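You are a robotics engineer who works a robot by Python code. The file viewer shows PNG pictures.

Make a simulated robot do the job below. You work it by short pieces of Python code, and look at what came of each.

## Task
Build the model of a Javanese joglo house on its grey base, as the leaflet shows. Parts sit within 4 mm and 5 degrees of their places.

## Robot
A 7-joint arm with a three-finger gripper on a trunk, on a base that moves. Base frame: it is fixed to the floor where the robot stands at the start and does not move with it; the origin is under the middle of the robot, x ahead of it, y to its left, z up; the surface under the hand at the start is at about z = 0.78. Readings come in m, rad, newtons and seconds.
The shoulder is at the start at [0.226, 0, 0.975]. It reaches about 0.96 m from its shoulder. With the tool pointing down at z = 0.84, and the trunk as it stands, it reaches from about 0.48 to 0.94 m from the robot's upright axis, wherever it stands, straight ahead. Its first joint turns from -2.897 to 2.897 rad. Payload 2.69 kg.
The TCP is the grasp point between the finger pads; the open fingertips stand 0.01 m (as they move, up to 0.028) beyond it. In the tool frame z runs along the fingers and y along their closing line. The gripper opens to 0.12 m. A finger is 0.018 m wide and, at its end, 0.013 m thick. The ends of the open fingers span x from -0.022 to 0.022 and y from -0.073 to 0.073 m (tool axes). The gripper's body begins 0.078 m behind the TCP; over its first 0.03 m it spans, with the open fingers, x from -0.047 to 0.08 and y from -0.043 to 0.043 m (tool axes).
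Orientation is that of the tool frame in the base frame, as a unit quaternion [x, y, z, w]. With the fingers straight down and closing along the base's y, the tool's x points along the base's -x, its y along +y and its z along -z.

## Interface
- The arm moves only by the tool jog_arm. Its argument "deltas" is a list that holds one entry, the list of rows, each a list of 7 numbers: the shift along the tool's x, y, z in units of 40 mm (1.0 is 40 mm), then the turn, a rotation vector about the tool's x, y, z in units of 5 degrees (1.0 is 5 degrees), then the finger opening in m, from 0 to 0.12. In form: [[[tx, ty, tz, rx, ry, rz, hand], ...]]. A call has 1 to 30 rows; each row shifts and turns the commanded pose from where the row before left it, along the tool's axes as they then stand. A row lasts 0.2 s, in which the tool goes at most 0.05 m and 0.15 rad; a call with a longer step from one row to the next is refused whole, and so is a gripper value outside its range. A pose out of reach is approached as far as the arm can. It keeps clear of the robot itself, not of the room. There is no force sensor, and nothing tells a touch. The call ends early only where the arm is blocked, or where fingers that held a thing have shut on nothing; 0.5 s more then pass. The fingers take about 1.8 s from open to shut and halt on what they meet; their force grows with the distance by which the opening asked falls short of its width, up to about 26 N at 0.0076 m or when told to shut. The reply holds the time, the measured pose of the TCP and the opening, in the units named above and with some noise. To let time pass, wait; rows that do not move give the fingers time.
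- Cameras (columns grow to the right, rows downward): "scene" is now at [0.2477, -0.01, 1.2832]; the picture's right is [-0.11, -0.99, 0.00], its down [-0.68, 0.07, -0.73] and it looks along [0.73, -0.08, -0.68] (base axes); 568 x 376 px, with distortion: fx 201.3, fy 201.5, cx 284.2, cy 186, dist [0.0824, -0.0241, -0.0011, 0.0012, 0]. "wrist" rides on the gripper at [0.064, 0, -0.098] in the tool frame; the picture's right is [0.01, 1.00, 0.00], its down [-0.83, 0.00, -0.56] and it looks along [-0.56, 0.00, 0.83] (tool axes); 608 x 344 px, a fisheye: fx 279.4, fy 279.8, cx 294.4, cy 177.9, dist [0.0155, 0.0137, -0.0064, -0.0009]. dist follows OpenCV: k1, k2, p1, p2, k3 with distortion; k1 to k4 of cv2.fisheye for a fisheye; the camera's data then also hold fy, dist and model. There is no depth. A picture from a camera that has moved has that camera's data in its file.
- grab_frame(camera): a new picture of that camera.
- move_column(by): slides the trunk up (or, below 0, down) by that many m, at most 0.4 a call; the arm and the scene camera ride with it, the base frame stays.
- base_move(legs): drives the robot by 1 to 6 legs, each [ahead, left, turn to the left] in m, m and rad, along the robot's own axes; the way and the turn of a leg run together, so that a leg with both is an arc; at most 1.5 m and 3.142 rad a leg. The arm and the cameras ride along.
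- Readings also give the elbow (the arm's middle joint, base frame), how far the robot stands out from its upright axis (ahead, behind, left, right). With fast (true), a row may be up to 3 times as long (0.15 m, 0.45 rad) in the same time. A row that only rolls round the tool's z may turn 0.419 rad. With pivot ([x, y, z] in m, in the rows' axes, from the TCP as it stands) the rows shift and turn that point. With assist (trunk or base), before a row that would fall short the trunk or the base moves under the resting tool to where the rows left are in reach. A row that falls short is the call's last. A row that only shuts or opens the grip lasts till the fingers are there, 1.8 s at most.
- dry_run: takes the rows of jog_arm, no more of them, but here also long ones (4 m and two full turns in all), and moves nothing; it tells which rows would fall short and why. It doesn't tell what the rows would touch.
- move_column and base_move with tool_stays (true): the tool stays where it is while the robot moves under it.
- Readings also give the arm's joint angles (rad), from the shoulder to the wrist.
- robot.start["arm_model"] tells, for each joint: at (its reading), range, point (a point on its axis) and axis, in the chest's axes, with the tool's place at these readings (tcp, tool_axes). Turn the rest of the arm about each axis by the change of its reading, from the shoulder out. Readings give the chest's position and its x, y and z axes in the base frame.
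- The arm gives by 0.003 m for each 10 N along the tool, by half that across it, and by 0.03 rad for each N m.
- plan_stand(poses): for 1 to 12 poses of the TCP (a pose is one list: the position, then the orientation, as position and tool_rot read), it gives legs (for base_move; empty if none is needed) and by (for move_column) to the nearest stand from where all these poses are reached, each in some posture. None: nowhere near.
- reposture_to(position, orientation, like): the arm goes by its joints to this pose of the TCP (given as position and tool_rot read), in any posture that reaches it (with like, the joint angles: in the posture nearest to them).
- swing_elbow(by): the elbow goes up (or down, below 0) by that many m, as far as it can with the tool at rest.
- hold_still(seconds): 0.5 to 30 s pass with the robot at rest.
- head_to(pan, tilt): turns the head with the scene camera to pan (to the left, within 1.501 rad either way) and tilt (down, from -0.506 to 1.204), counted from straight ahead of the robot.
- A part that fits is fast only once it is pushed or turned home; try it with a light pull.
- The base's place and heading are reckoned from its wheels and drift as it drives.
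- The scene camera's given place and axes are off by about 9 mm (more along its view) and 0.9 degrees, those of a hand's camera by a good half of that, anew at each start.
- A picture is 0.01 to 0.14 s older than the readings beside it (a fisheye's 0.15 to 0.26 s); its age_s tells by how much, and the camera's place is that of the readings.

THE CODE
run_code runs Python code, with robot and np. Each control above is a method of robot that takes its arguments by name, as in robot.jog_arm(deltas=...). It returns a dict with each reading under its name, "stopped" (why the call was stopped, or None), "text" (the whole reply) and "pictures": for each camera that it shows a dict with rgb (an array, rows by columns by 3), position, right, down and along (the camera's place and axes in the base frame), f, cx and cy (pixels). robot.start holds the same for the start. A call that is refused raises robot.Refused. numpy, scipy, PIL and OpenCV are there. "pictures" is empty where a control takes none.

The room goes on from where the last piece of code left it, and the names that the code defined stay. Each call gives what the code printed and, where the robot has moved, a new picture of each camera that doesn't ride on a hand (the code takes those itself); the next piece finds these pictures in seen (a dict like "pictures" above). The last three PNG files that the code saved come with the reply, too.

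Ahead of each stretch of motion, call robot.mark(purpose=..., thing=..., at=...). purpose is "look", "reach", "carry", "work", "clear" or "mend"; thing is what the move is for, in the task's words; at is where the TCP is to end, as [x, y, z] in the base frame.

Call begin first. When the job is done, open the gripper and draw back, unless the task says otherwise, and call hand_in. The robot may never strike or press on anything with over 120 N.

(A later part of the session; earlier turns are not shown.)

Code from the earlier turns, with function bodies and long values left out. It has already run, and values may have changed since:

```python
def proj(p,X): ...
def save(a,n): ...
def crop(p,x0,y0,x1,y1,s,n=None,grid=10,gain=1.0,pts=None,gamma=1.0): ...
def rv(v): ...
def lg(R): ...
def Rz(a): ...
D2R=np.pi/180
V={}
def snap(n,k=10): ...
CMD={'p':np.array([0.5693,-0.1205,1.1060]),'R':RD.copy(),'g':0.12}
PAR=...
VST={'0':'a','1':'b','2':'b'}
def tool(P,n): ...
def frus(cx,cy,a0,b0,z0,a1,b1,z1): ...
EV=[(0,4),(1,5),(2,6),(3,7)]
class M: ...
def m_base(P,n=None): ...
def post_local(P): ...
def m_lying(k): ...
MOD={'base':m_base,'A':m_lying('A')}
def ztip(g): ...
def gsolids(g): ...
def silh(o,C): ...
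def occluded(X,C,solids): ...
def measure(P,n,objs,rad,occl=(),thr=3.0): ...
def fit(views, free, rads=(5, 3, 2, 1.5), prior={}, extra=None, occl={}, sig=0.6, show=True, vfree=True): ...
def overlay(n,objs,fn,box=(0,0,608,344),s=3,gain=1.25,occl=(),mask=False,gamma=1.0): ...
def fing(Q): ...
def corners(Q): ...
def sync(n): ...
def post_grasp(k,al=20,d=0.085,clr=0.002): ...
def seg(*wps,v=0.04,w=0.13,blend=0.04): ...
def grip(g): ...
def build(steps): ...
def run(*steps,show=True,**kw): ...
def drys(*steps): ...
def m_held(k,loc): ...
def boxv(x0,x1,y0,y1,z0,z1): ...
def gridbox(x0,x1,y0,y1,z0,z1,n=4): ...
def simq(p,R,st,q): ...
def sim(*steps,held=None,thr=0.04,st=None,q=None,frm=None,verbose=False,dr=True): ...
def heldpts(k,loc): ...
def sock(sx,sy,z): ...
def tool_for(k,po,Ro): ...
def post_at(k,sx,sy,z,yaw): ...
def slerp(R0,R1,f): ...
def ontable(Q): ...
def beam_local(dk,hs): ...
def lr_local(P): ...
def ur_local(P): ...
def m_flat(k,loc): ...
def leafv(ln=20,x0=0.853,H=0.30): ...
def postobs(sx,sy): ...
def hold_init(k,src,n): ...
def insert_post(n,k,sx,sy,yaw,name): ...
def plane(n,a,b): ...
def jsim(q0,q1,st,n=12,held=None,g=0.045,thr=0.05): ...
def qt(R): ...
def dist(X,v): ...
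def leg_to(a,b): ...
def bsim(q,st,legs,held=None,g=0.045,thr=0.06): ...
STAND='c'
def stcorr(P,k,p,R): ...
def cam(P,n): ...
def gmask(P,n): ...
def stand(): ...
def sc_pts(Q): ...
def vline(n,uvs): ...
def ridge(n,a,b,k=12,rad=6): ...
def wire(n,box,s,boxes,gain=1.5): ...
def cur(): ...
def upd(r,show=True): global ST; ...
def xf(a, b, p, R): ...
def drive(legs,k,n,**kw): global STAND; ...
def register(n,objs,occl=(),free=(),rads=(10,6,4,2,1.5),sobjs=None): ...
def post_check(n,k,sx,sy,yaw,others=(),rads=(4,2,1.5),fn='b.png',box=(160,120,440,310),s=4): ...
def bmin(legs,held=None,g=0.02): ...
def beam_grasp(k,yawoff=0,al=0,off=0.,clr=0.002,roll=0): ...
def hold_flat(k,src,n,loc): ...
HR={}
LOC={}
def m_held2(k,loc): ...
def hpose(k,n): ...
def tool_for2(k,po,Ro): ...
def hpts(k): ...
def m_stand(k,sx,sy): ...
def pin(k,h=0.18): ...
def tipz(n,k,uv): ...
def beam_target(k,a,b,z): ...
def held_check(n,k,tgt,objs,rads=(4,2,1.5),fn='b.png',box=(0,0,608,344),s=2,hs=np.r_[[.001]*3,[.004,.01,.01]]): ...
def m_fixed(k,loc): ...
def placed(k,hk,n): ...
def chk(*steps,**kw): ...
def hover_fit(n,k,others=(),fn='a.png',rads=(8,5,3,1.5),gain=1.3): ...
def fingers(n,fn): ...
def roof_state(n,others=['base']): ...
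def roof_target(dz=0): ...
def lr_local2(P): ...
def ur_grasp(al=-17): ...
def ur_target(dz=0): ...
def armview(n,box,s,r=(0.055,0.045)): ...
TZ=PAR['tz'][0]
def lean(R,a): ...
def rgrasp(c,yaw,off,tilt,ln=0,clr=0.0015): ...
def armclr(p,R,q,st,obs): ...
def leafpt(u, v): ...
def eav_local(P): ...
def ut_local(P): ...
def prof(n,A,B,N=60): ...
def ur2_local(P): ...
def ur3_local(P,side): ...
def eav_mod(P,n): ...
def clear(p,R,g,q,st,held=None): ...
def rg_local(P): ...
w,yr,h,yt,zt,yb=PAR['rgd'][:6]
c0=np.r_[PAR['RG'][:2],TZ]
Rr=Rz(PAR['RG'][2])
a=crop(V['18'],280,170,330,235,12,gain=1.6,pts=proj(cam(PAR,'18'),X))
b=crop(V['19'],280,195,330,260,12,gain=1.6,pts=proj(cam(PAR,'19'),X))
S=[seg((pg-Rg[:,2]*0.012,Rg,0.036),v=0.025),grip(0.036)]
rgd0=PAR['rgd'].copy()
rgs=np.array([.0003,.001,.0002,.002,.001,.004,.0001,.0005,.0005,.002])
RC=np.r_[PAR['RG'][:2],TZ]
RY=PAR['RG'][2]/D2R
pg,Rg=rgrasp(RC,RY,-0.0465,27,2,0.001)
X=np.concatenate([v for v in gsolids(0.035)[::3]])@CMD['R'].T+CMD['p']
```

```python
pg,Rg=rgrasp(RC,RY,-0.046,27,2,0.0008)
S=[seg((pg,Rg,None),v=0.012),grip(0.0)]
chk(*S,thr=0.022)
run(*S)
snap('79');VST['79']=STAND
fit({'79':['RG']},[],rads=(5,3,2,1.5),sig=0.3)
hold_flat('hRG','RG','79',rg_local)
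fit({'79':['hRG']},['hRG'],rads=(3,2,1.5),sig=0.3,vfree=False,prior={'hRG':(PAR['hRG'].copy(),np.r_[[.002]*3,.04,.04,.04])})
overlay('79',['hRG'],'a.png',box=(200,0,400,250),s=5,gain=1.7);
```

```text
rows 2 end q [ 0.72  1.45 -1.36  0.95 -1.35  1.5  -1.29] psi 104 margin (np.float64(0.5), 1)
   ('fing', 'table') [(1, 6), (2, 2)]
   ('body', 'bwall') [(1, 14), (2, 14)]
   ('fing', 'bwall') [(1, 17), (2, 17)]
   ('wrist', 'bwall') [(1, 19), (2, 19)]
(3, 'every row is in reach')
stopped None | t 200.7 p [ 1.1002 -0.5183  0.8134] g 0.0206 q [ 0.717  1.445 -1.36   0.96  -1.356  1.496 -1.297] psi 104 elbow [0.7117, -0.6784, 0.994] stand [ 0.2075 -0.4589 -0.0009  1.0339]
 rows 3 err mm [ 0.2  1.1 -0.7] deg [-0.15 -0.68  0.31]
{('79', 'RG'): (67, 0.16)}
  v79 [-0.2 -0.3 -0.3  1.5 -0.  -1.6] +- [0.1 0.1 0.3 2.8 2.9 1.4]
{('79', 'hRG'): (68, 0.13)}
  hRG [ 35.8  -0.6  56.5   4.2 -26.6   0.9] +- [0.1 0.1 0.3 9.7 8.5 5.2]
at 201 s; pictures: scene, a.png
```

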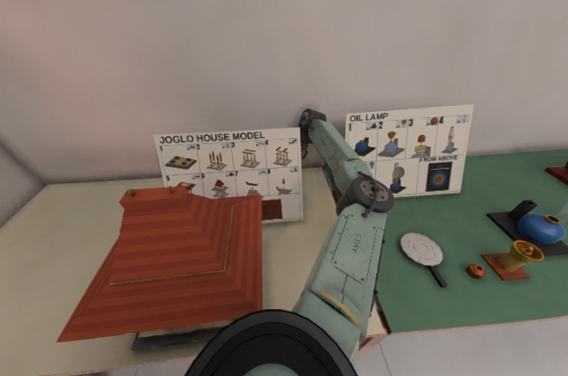

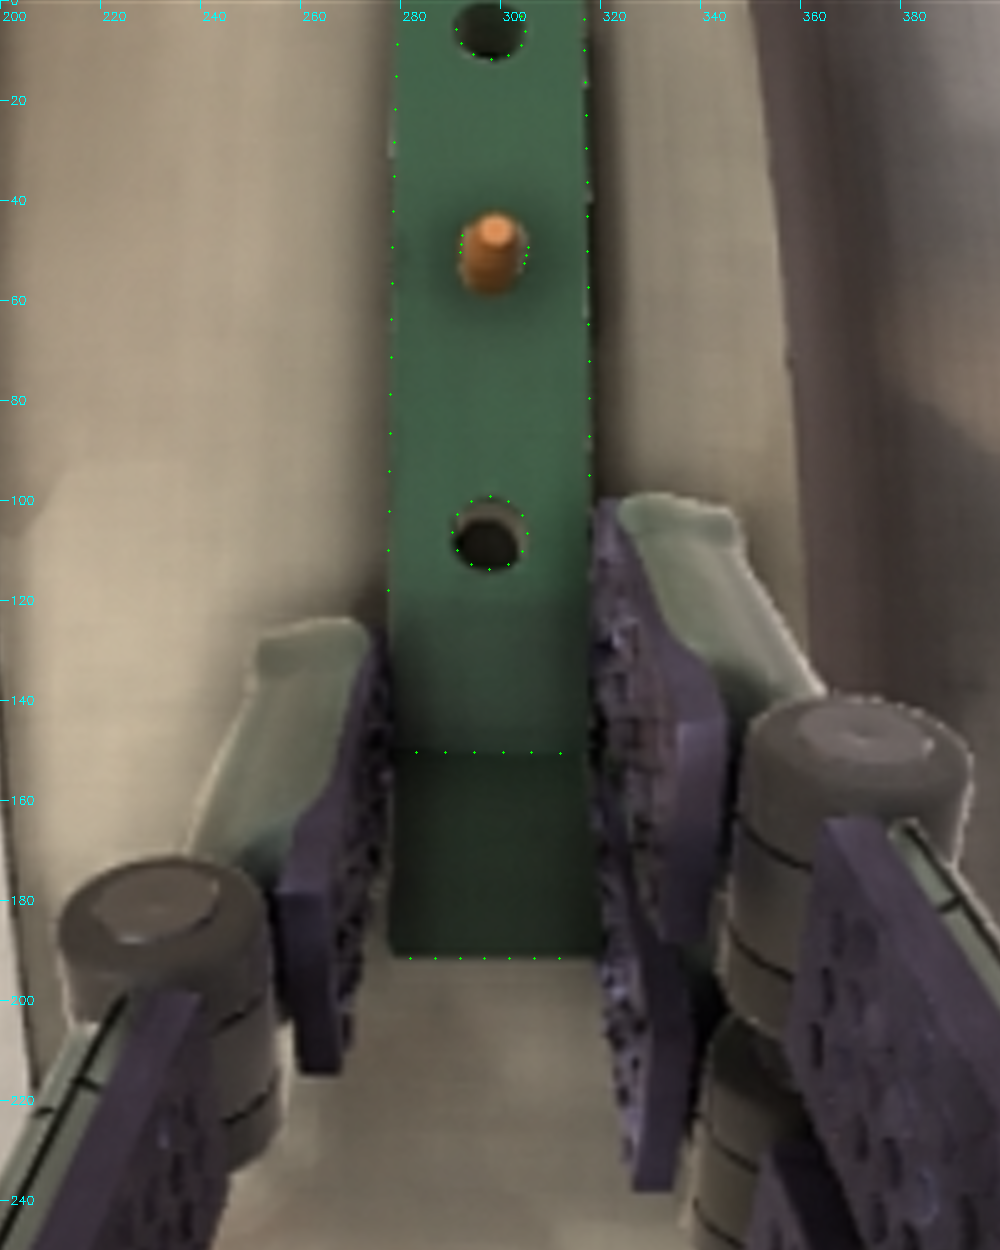

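```python
UPc=PAR['UP'][:3]+rv(PAR['UP'][3:])@[0,0,0.128];UPyaw=lg(rv(PAR['UP'][3:])@HR['UP'])[2];print(UPc,UPyaw/D2R)
def rg_target(dz=0): return UPc+[0,0,dz],Rz(UPyaw)
HP=(np.concatenate([np.linspace([s*.01,-.068,z],[s*.01,.068,z],15) for s in(-1,1) for z in(0,.027)]))@(rv(PAR['hRG'][3:])@HR['hRG']).T+PAR['hRG'][:3]
pf,Rf=tool_for2('hRG',*rg_target())
pL=pg+[-0.004,-0.012,0.035]
S=[seg((pg+[0,0,.012],None,None),(pL,None,None),v=0.018,blend=0.01)]
chk(*S,thr=0.022,held=HP)
robot.mark(purpose='carry',thing='ridge',at=pf.tolist())
run(*S)
snap('80');VST['80']=STAND
fit({'80':['hRG']},['hRG'],rads=(5,3,2,1.5),sig=0.3,vfree=False,prior={'hRG':(PAR['hRG'].copy(),np.r_[[.002]*3,.04,.04,.04])})
save(np.concatenate([overlay(n,['hRG'],None,box=(220,0,380,250),s=4.5,gain=1.7) for n in('79','80')],1),'a.png')
```

```text
[ 0.6809 -0.2905  1.1145] 0.21551600113283345
rows 4 end q [ 0.73  1.49 -1.34  0.96 -1.33  1.55 -1.28] psi 104 margin (np.float64(0.46), 3)
   ('fing', 'table') [(1, 8), (2, 20)]
   ('held', 'table') [(1, 6), (2, 18)]
   ('body', 'bwall') [(1, 14), (2, 16), (3, 17), (4, 18)]
   ('wrist', 'bwall') [(1, 19), (2, 20)]
(4, 'every row is in reach')
stopped None | t 201.9 p [ 1.0941 -0.5298  0.8488] g 0.0206 q [ 0.74   1.489 -1.337  0.972 -1.33   1.546 -1.286] psi 104 elbow [0.7037, -0.6852, 1.0115] stand [ 0.2076 -0.4589 -0.0009  1.0338]
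 rows 4 err mm [-1.9  1.6 -0.3] deg [-0.07 -0.33  0.56]
{('80', 'hRG'): (74, 0.12)}
  hRG [ 35.8  -0.7  56.5  13.7 -31.    1.5] +- [0.1 0.1 0.3 4.1 9.4 2.5]
at 202 s; pictures: scene, a.png
```

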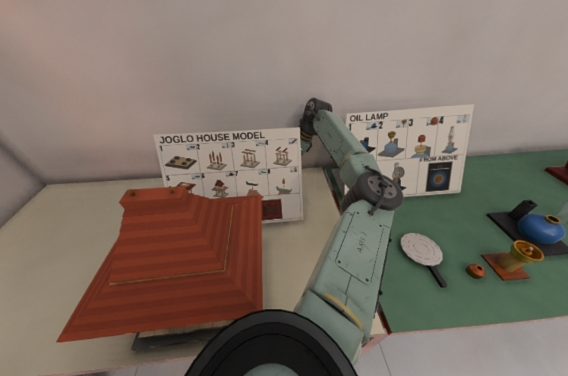

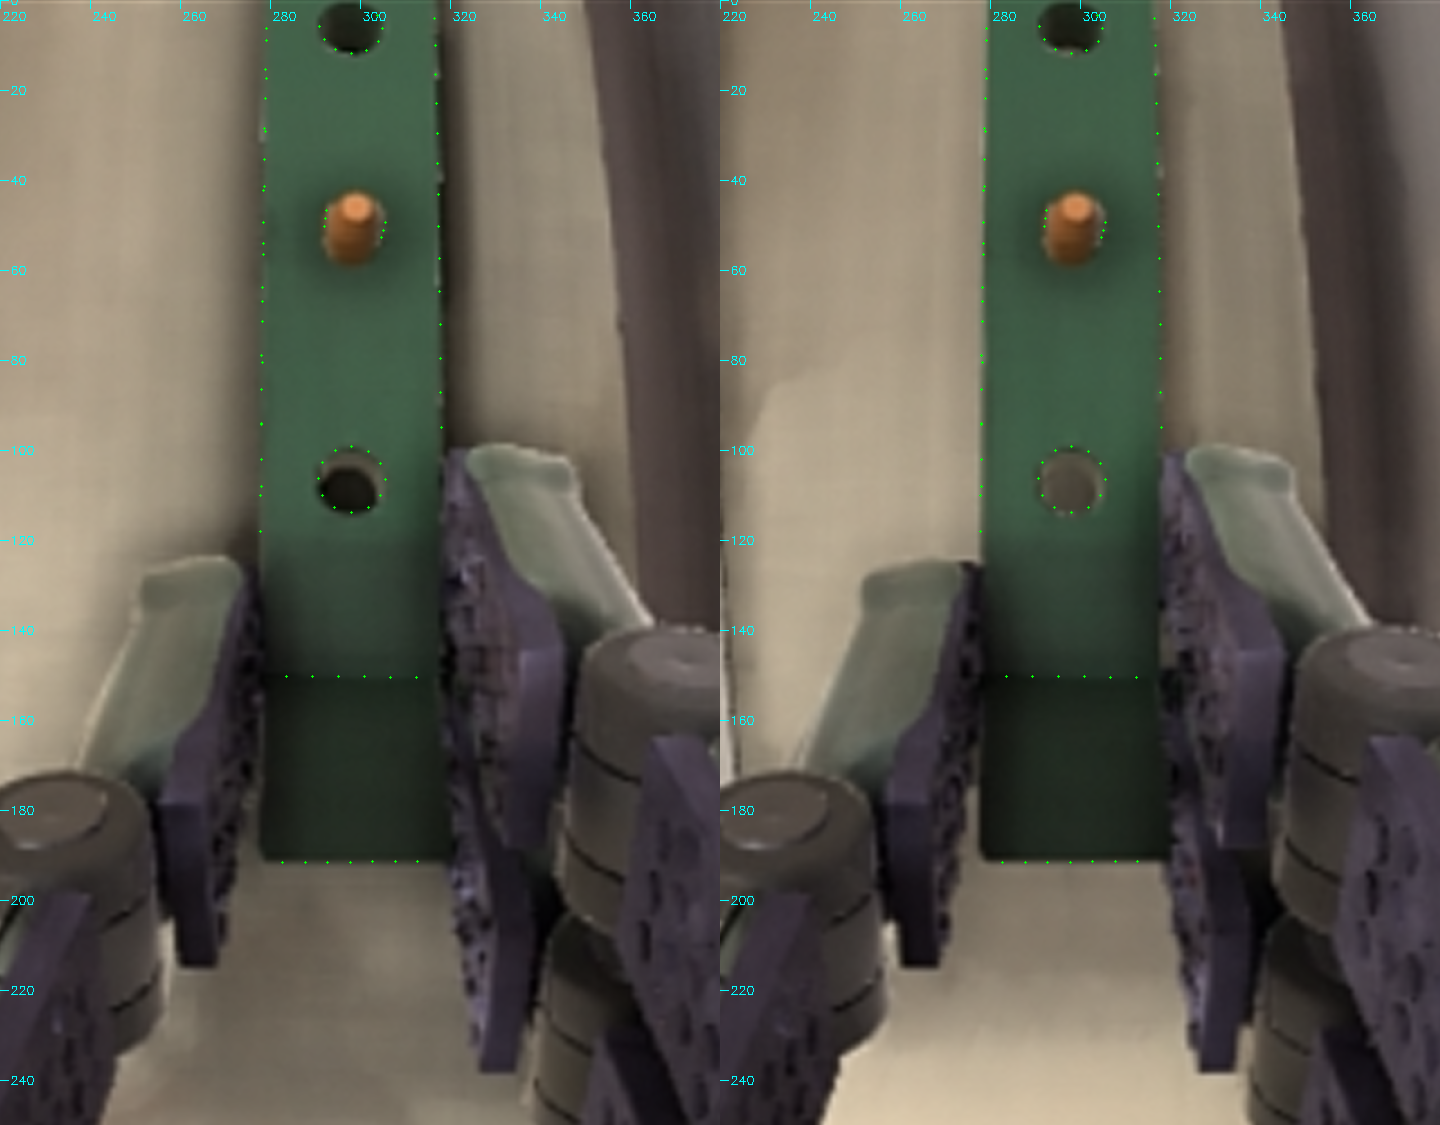

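```python
PAR['rgp']=np.array([0.012,0.0016,0.003])
def rg_local2(P):
    w,yr,h,yt,zt,yb,hy,hr,pr,ph_=P['rgd'];m=M();ph_,rt,pr=P['rgp']
    m.S.append(boxv(-w,w,-yb,yb,0,h))
    for s in(-1,1):
        m.line([s*w,-yr,h],[s*w,yr,h],40);m.line([s*w,-yb,0],[s*w,yb,0],12)
        m.line([-w,s*yr,h],[w,s*yr,h],8);m.line([-w,s*yt,zt],[w,s*yt,zt],8)
        for t in(-1,1): m.line([t*w,s*yr,h],[t*w,s*yt,zt],6)
        m.circle([0,s*hy,h],hr,16)
        m.S.append(np.array([[t*w,s*y,z] for t in(-1,1) for y,z in[(yr,h),(yt,zt),(yb,0)]]))
    m.circle([0,0,h+ph_],rt,10)
    return m
MOD['RG']=m_flat('RG',rg_local2);LOC['hRG']=rg_local2;MOD['hRG']=m_held2('hRG',rg_local2)
fit({'78':['RG']},['RG','rgd','rgp'],rads=(2,1.5,1.2),sig=0.3,prior={'rgd':(rgd0,rgs),'rgp':(PAR['rgp'].copy(),np.array([.002,.0005,.0001]))})
h0=np.r_[PAR['hRG'][:3],0,0,0];PAR['hRG']=h0.copy()
fit({'79':['hRG'],'80':['hRG']},['hRG'],rads=(2,1.5,1.2),sig=0.3,vfree=False,prior={'hRG':(h0,np.r_[[.002]*3,.04,.04,.04])})
save(np.concatenate([overlay(n,[k],None,box=(270,0,325,120),s=9,gain=1.7) for n,k in(('78','RG'),('79','hRG'),('80','hRG'))],1),'a.png')
print(rv(PAR['hRG'][3:])@HR['hRG'])
pf,Rf=tool_for2('hRG',*rg_target())
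def ly(R,a): return rv([0,-a*D2R,0])@R
S=[seg(([1.085,-0.572,0.95],None,None),([1.075,-0.565,1.04],ly(Rg,9),None),([1.04,-0.55,1.12],ly(Rg,17),None),([0.77,-0.39,1.185],ly(Rf,3),None),(pf+[0,0,0.024],Rf,None)),grip(0.0)]
sim(*S,thr=0.035,held=HP,verbose=True)
```

```text
{('78', 'RG'): (130, 0.16)}
  RG [1104.8 -461.2  -68.9] +- [1.2 1.2 3.1]
  rgd [10.  49.8 12.  68.1 27.1 50.  28.   3.7  3.  12. ] +- [0.  0.2 0.2 0.3 0.9 4.  0.1 0.  0.5 2. ]
  rgp [12.   1.6  3. ] +- [0.3 0.1 0.1]
  v78 [ 0.   0.   0.3 -1.5  1.1 -0. ] +- [1.2 1.2 0.6 2.8 2.7 3. ]
{('79', 'hRG'): (96, 0.2), ('80', 'hRG'): (90, 0.24)}
  hRG [35.9 -0.5 57.3 -4.1 -0.3 -6.1] +- [0.1 0.1 0.1 4.4 3.5 2.4]
[[-0.0187  0.8909  0.4539]
 [ 0.9992  0.0009  0.0395]
 [ 0.0347  0.4542 -0.8902]]
1 [ 1.0944 -0.5372  0.8633] [ 0.74  1.51 -1.33  0.95 -1.32  1.57 -1.28] 104
2 [ 1.0913 -0.5486  0.8917] [ 0.75  1.55 -1.31  0.93 -1.3   1.61 -1.29] 104
3 [ 1.0874 -0.5622  0.9274] [ 0.75  1.6  -1.28  0.9  -1.27  1.67 -1.3 ] 104
4 [ 1.0834 -0.569   0.9641] [ 0.77  1.65 -1.26  0.9  -1.25  1.69 -1.3 ] 104
5 [ 1.0792 -0.568   1.002 ] [ 0.8   1.7  -1.23  0.96 -1.23  1.67 -1.27] 104
6 [ 1.0721 -0.5641  1.0393] [ 0.85  1.74 -1.2   1.03 -1.2   1.65 -1.25] 104
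7 [ 1.0597 -0.5585  1.0749] [ 0.9   1.77 -1.16  1.11 -1.18  1.62 -1.21] 104
8 [ 1.0422 -0.5502  1.1061] [ 0.95  1.8  -1.12  1.2  -1.16  1.6  -1.16] 104
9 [ 1.0167 -0.5361  1.1248] [ 0.99  1.82 -1.08  1.3  -1.14  1.6  -1.09] 104
10 [ 0.9847 -0.5172  1.1333] [ 1.03  1.82 -1.04  1.41 -1.1   1.62 -1.  ] 104
11 [ 0.9523 -0.498   1.1411] [ 1.06  1.83 -1.01  1.51 -1.07  1.64 -0.91] 104
12 [ 0.9198 -0.4788  1.1489] [ 1.08  1.83 -0.96  1.59 -1.02  1.66 -0.83] 104
13 [ 0.8874 -0.4595  1.1567] [ 1.1   1.84 -0.92  1.67 -0.98  1.68 -0.74] 104
14 [ 0.8549 -0.4403  1.1646] [ 1.12  1.87 -0.89  1.74 -0.91  1.67 -0.67] 102
15 [ 0.8225 -0.4211  1.1724] [ 1.14  1.91 -0.86  1.8  -0.83  1.66 -0.59] 100
16 [ 0.7899 -0.402   1.1797] [ 1.16  1.94 -0.82  1.85 -0.76  1.65 -0.52] 98
17 [ 0.7565 -0.3842  1.182 ] [ 1.18  1.96 -0.77  1.92 -0.7   1.63 -0.45] 96
18 [ 0.722  -0.3678  1.1787] [ 1.2   1.97 -0.73  2.   -0.64  1.59 -0.37] 94
19 [ 0.6942 -0.3549  1.175 ] [ 1.22  1.98 -0.69  2.06 -0.6   1.56 -0.31] 92
20 [ 0.6803 -0.3485  1.1732] [ 1.24  2.   -0.67  2.09 -0.57  1.54 -0.29] 90
rows 20 end q [ 1.24  2.   -0.67  2.09 -0.57  1.54 -0.29] psi 90 margin (np.float64(0.17), 20)
   ('body', 'bwall') [(1, 20), (2, 23), (3, 27), (4, 34)]
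   ('fing', 'bwall') [(1, 30), (2, 33)]
   ('fore', 'bwall') [(1, 32)]
   ('wrist', 'bwall') [(1, 25), (2, 28), (3, 32)]
   ('upper', 'RF') [(1, 32), (2, 35)]
   ('body', 'leaf') [(2, 32), (3, 29), (4, 24)]
   ('fing', 'leaf') [(6, 32), (7, 35)]
   ('held', 'UPb') [(18, 34), (19, 14), (20, 15)]
   ('fing', 'UPb') [(19, 31), (20, 28)]
(21, 'every row is in reach')
at 202 s; pictures: scene, a.png
```

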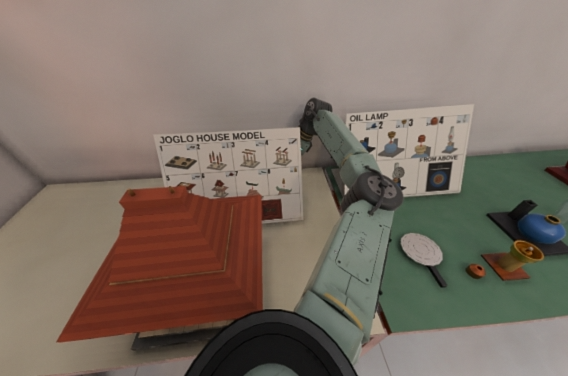

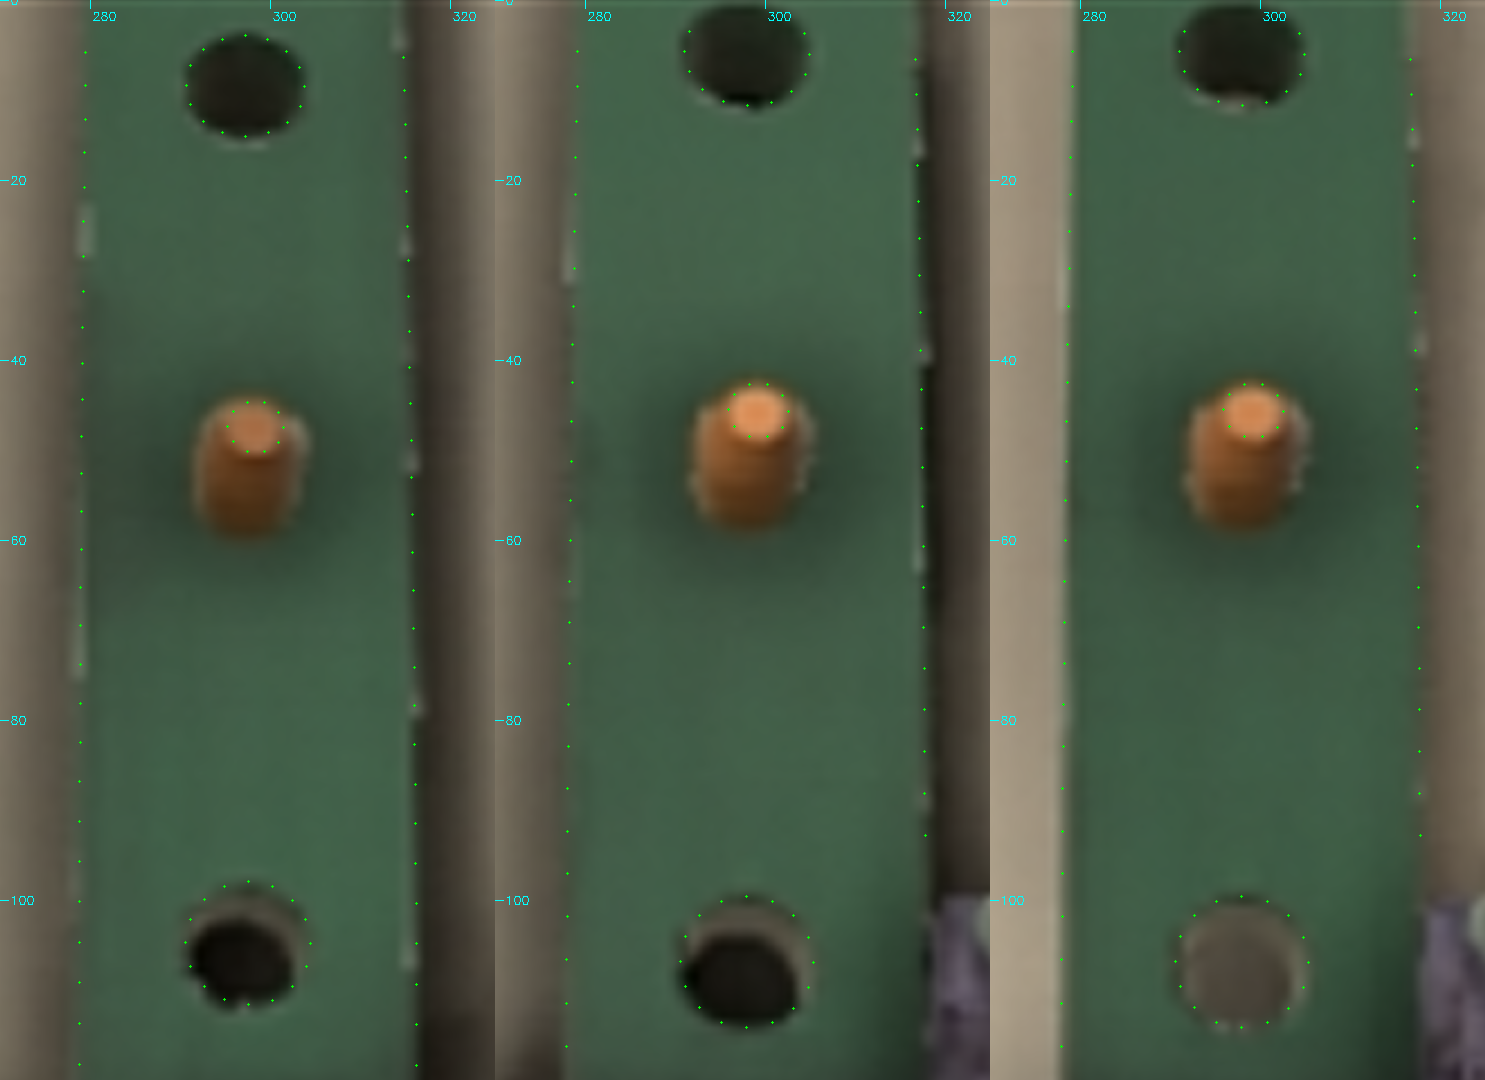

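```python
S=[seg(([1.087,-0.575,0.95],None,None),([1.078,-0.568,1.04],ly(Rg,9),None),([1.04,-0.55,1.12],ly(Rg,17),None),([0.77,-0.39,1.185],ly(Rf,3),None),(pf+[0,0,0.024],Rf,None)),grip(0.0),grip(0.0)]
chk(*S,thr=0.028,held=HP)
run(*S)
def pin_local(P):
    a,b,z0,c,d,z1,z2,py,ph,pr=P['urd'];m=M()
    for s in(-1,1): m.circle([0,s*py,z2+.012],.0016,10)
    return m
held_check('81','hRG',rg_target(),['EAV','UP'],rads=(8,5,3,2,1.5),fn='a.png',s=2.4,hs=np.r_[[.0005]*3,.005,.005,.005])
overlay('81',['UP','hRG'],'b.png',box=(240,0,360,160),s=7,gain=1.6)
crop(V['s81'],90,120,230,240,9,'c.png',gain=1.5);
```

```text
rows 20 end q [ 1.24  2.   -0.67  2.09 -0.57  1.54 -0.29] psi 90 margin (np.float64(0.17), 20)
   ('body', 'bwall') [(1, 20), (2, 22), (3, 26)]
   ('wrist', 'bwall') [(1, 25), (2, 27)]
   ('body', 'leaf') [(4, 26)]
   ('held', 'UPb') [(19, 14), (20, 15)]
   ('fing', 'UPb') [(20, 28)]
(22, 'every row is in reach')
stopped None | t 206.4 p [ 0.6764 -0.3508  1.1712] g 0.0206 q [ 1.201  1.955 -0.646  2.105 -0.599  1.569 -0.25 ] psi 94 elbow [0.5514, -0.7559, 1.1942] stand [ 0.2077 -0.459  -0.0009  1.0343]
 rows 22 err mm [-3.9 -2.3 -2. ] deg [-0.15 -0.33  0.2 ]
{('81', 'EAV'): (57, 0.08), ('81', 'UP'): (60, 0.22), ('81', 'hRG'): (97, 0.13)}
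  hRG [35.9 -0.4 57.2 -8.2  0.4 -8.6] +- [0.1 0.1 0.1 3.7 3.4 2.1]
  v81 [ 1.4 -0.8  1.4  0.5  4.5 -1. ] +- [0.1 0.2 0.1 1.  0.4 0.7]
part-target mm [-2.2 -3.5 23.2] deg [-0.12 -0.37  0.15]
at 206 s; pictures: scene, a.png, b.png, c.png
```

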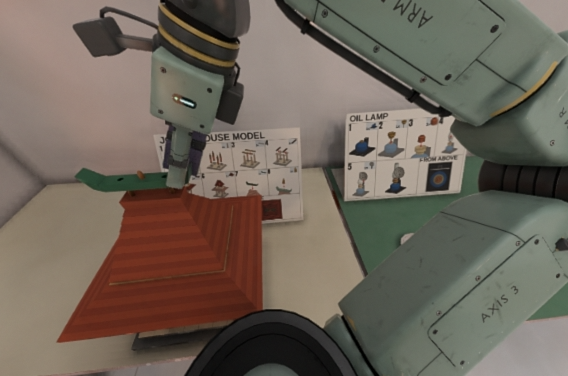

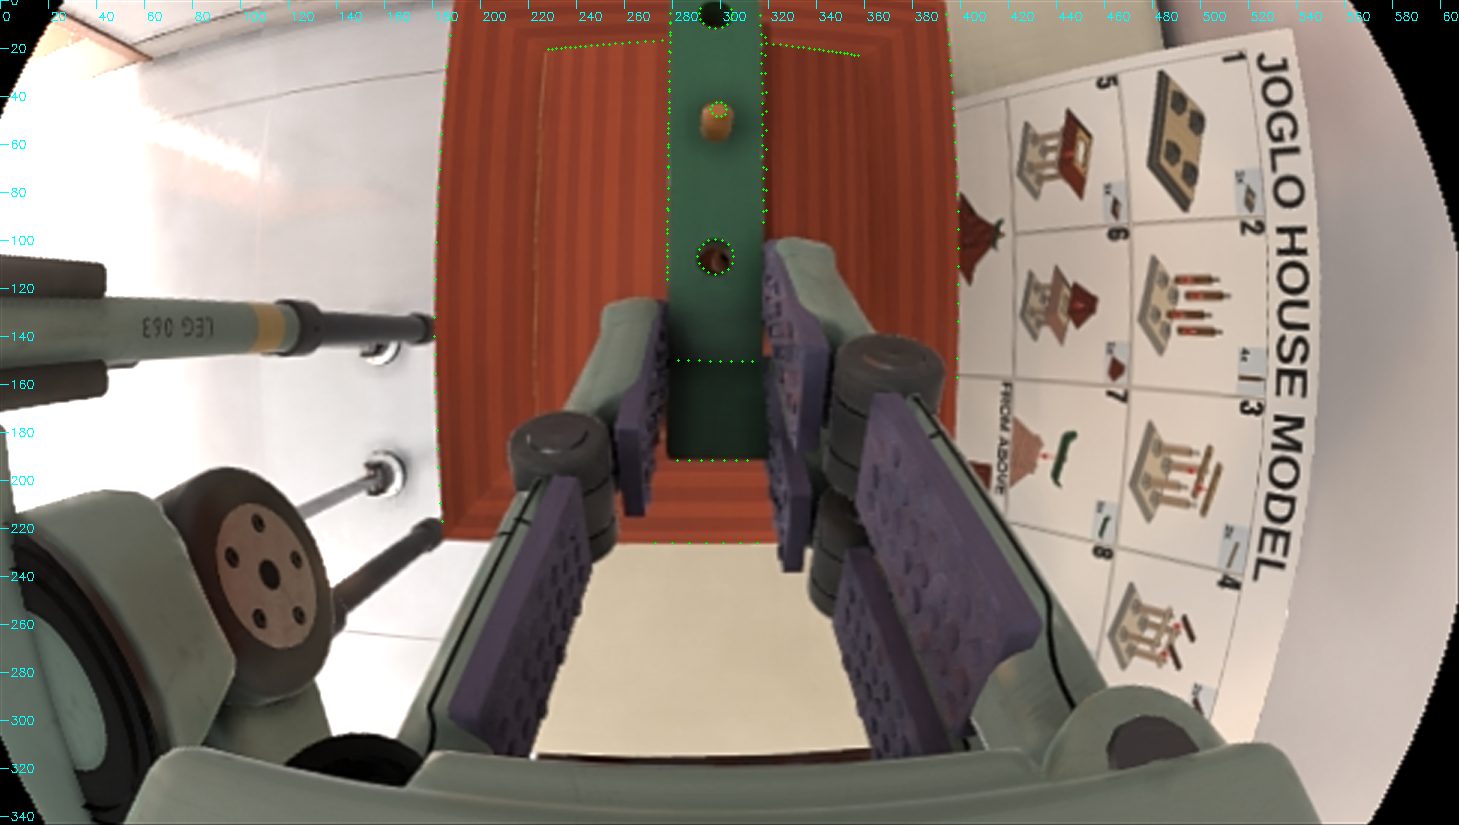

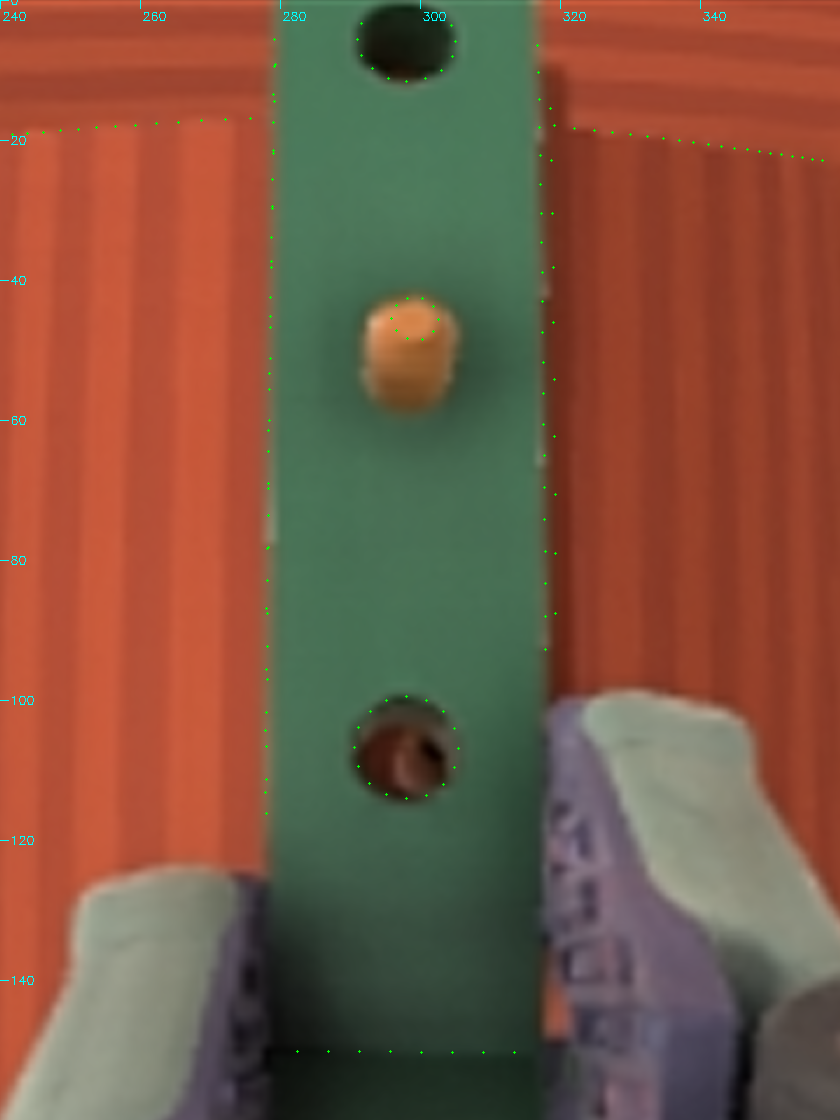

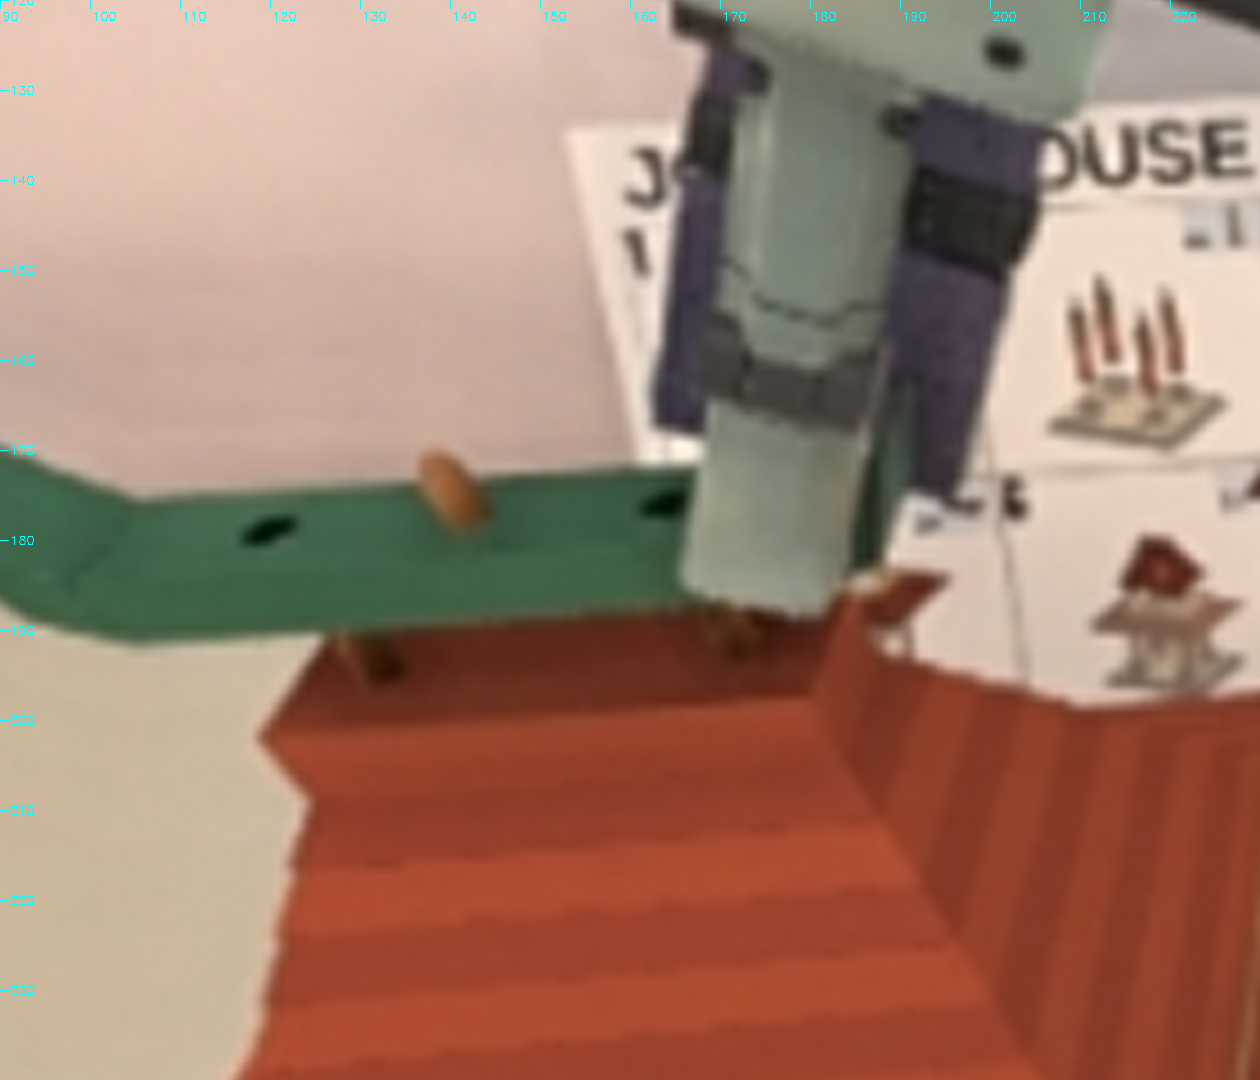

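```python
def hip_local(P):
    a,b,z0,c,d,z1,z2,py,ph,pr=P['urd'];m=M();m.solid(frus(0,0,a,b,z0,c,d,z1),EV,(20,20,20));m.solid(frus(0,0,c,d,z1,c,d,z2),[],(1,1,1));return m
MOD['HIP']=m_fixed('UP',hip_local)
def upw(X): return np.array(X)@(rv(PAR['UP'][3:])@HR['UP']).T+PAR['UP'][:3]
def ridge_off(n):
    PAR['v'+n]=np.zeros(6)
    fit({n:['EAV','HIP']},[],rads=(4,2,1.5),sig=0.3,occl={n:['hRG']})
    p,R=hpose('hRG',n);t=rg_target();print('wrist: part-target mm',((p-t[0])*1000).round(1),'deg',(lg(R@t[1].T)/D2R).round(2))
    pts=proj(cam(PAR,n),upw([[.013,.042,.128],[.013,0,.128],[-.013,.042,.128],[-.013,0,.128],[0,-.028,.14],[-.003,-.028,.137],[.003,-.028,.137],[0,-.031,.137]]))
    a=crop(V[n],265,0,335,125,8,gain=1.8,pts=pts)
    sc0=PAR['sc'].copy();h0=PAR['hRG'].copy()
    fit({'s'+n:['EAV','UP']},['sc'],rads=(4,3,2,1.5),vfree=False,prior={'sc':(sc0,np.r_[[.005]*3,[.01]*3])},occl={'s'+n:['hRG']},show=False)
    b=overlay('s'+n,['UP','hRG'],None,box=(70,135,200,235),s=10,gain=1.5)
    fit({'s'+n:['hRG']},['hRG'],rads=(2,1.5),vfree=False,prior={'hRG':(h0,np.r_[[.001]*3,[.01]*3])},show=False,sig=0.3)
    p,R=hpose('hRG',n);print('scene: part-target mm',((p-t[0])*1000).round(1),'deg',(lg(R@t[1].T)/D2R).round(2))
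    PAR['sc']=sc0;PAR['hRG']=h0;save(np.concatenate([a,b],1),'a.png')
ridge_off('81')
```

```text
{('81', 'EAV'): (57, 0.08), ('81', 'HIP'): (37, 0.18)}
  v81 [-0.2 -0.6  1.3 -0.2 -1.2 -1. ] +- [0.6 0.2 0.1 1.  2.2 0.7]
wrist: part-target mm [-3.6 -3.4 23.1] deg [-0.15 -0.69  0.15]
scene: part-target mm [-5.  -3.7 24. ] deg [0.59 0.13 1.07]
at 206 s; pictures: a.png
```

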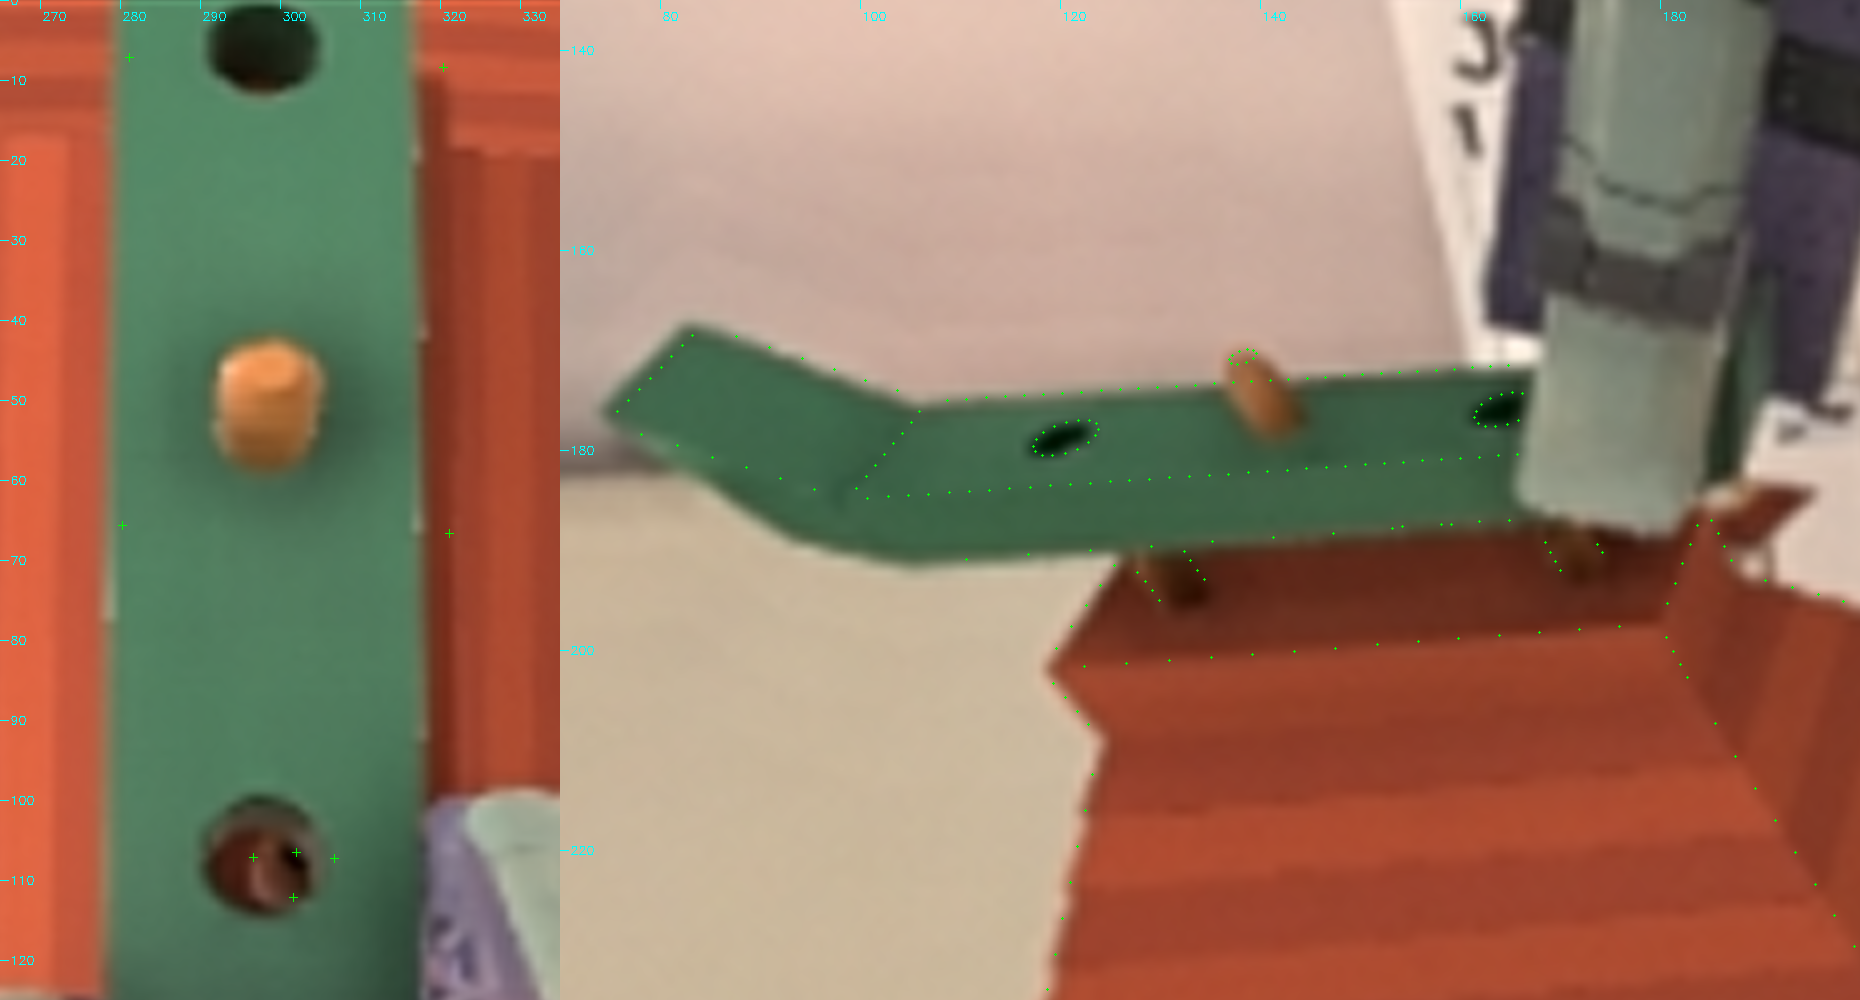

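```python
sync('81');p1,R1=tool_for2('hRG',*rg_target(0.0145))
run(seg((p1,R1,None),v=0.01),grip(0.0))
snap('82');VST['82']=STAND;ridge_off('82')
```

```text
stopped None | t 207.3 p [ 0.6814 -0.3489  1.1637] g 0.0206 q [ 1.192  1.941 -0.672  2.119 -0.607  1.548 -0.25 ] psi 94 elbow [0.5557, -0.7613, 1.1918] stand [ 0.2077 -0.459  -0.0009  1.0344]
 rows 4 err mm [ 1.  -0.4  0.1] deg [0.6  0.18 0.17]
{('82', 'EAV'): (57, 0.09), ('82', 'HIP'): (38, 0.12)}
  v82 [-1.3 -0.1  1.7 -3.4 -1.3  1.4] +- [0.6 0.2 0.1 1.  2.2 0.7]
wrist: part-target mm [-0.9 -0.  16.1] deg [0.36 0.11 0.31]
scene: part-target mm [-2.4 -0.4 15.9] deg [1.05 1.13 1.27]
at 207 s; pictures: scene, a.png
```

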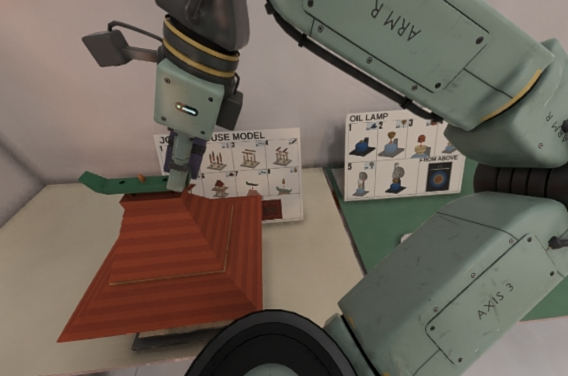

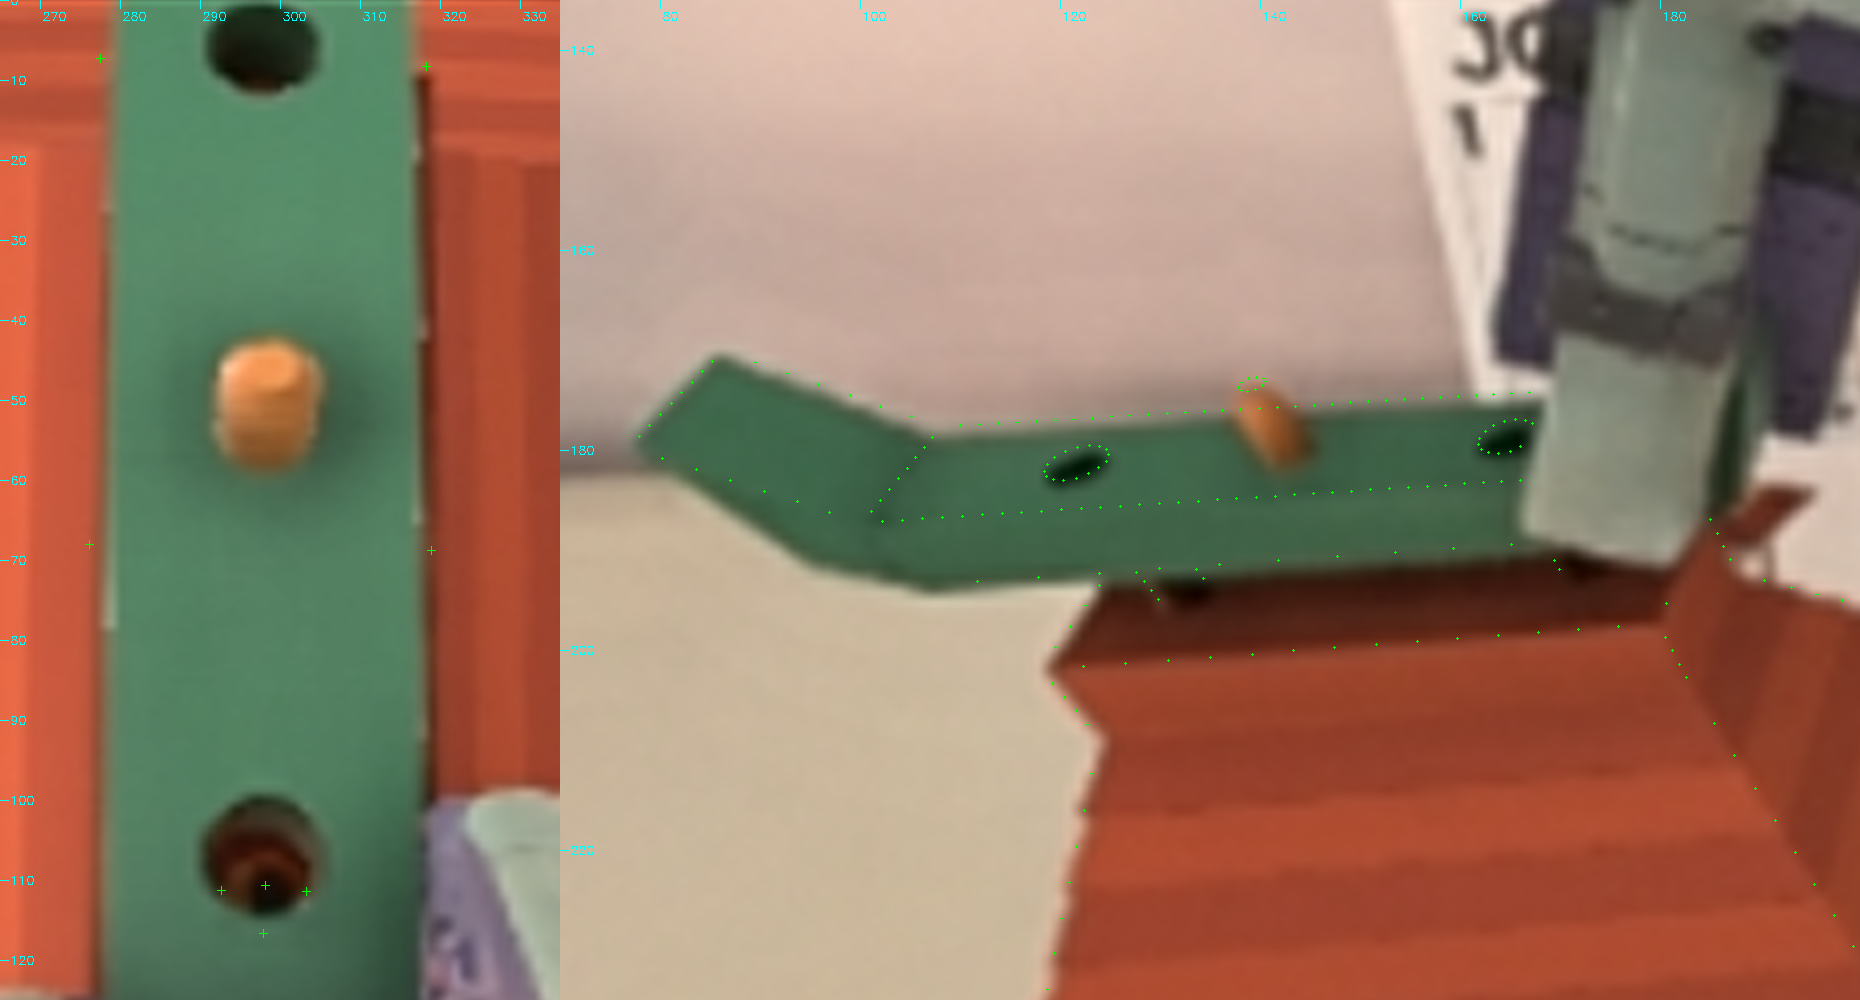

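```python
sync('82');p1,R1=tool_for2('hRG',*rg_target(-0.001));p1=p1+[0.0001,-0.0002,0]
run(seg((p1+[0,0,0.012],R1,None),(p1,R1,None),v=0.006,blend=0.002),grip(0.0))
snap('83');VST['83']=STAND;ridge_off('83')
```

```text
stopped None | t 208.6 p [ 0.6823 -0.3465  1.1492] g 0.0206 q [ 1.199  1.925 -0.693  2.155 -0.628  1.525 -0.243] psi 93 elbow [0.5568, -0.7621, 1.1853] stand [ 0.2075 -0.4586 -0.0009  1.0349]
 rows 6 err mm [1.8 2.2 1.1] deg [ 0.29  0.25 -0.15]
{('83', 'EAV'): (56, 0.08), ('83', 'HIP'): (40, 0.17)}
  v83 [-0.5 -0.9  0.4 -3.5  1.9 -0.2] +- [0.5 0.2 0.1 0.9 2.2 0.7]
wrist: part-target mm [1.6 0.8 0.2] deg [ 0.09  0.36 -0.21]
scene: part-target mm [0.2 0.8 0.9] deg [0.88 0.31 0.21]
at 209 s; pictures: scene, a.png
```

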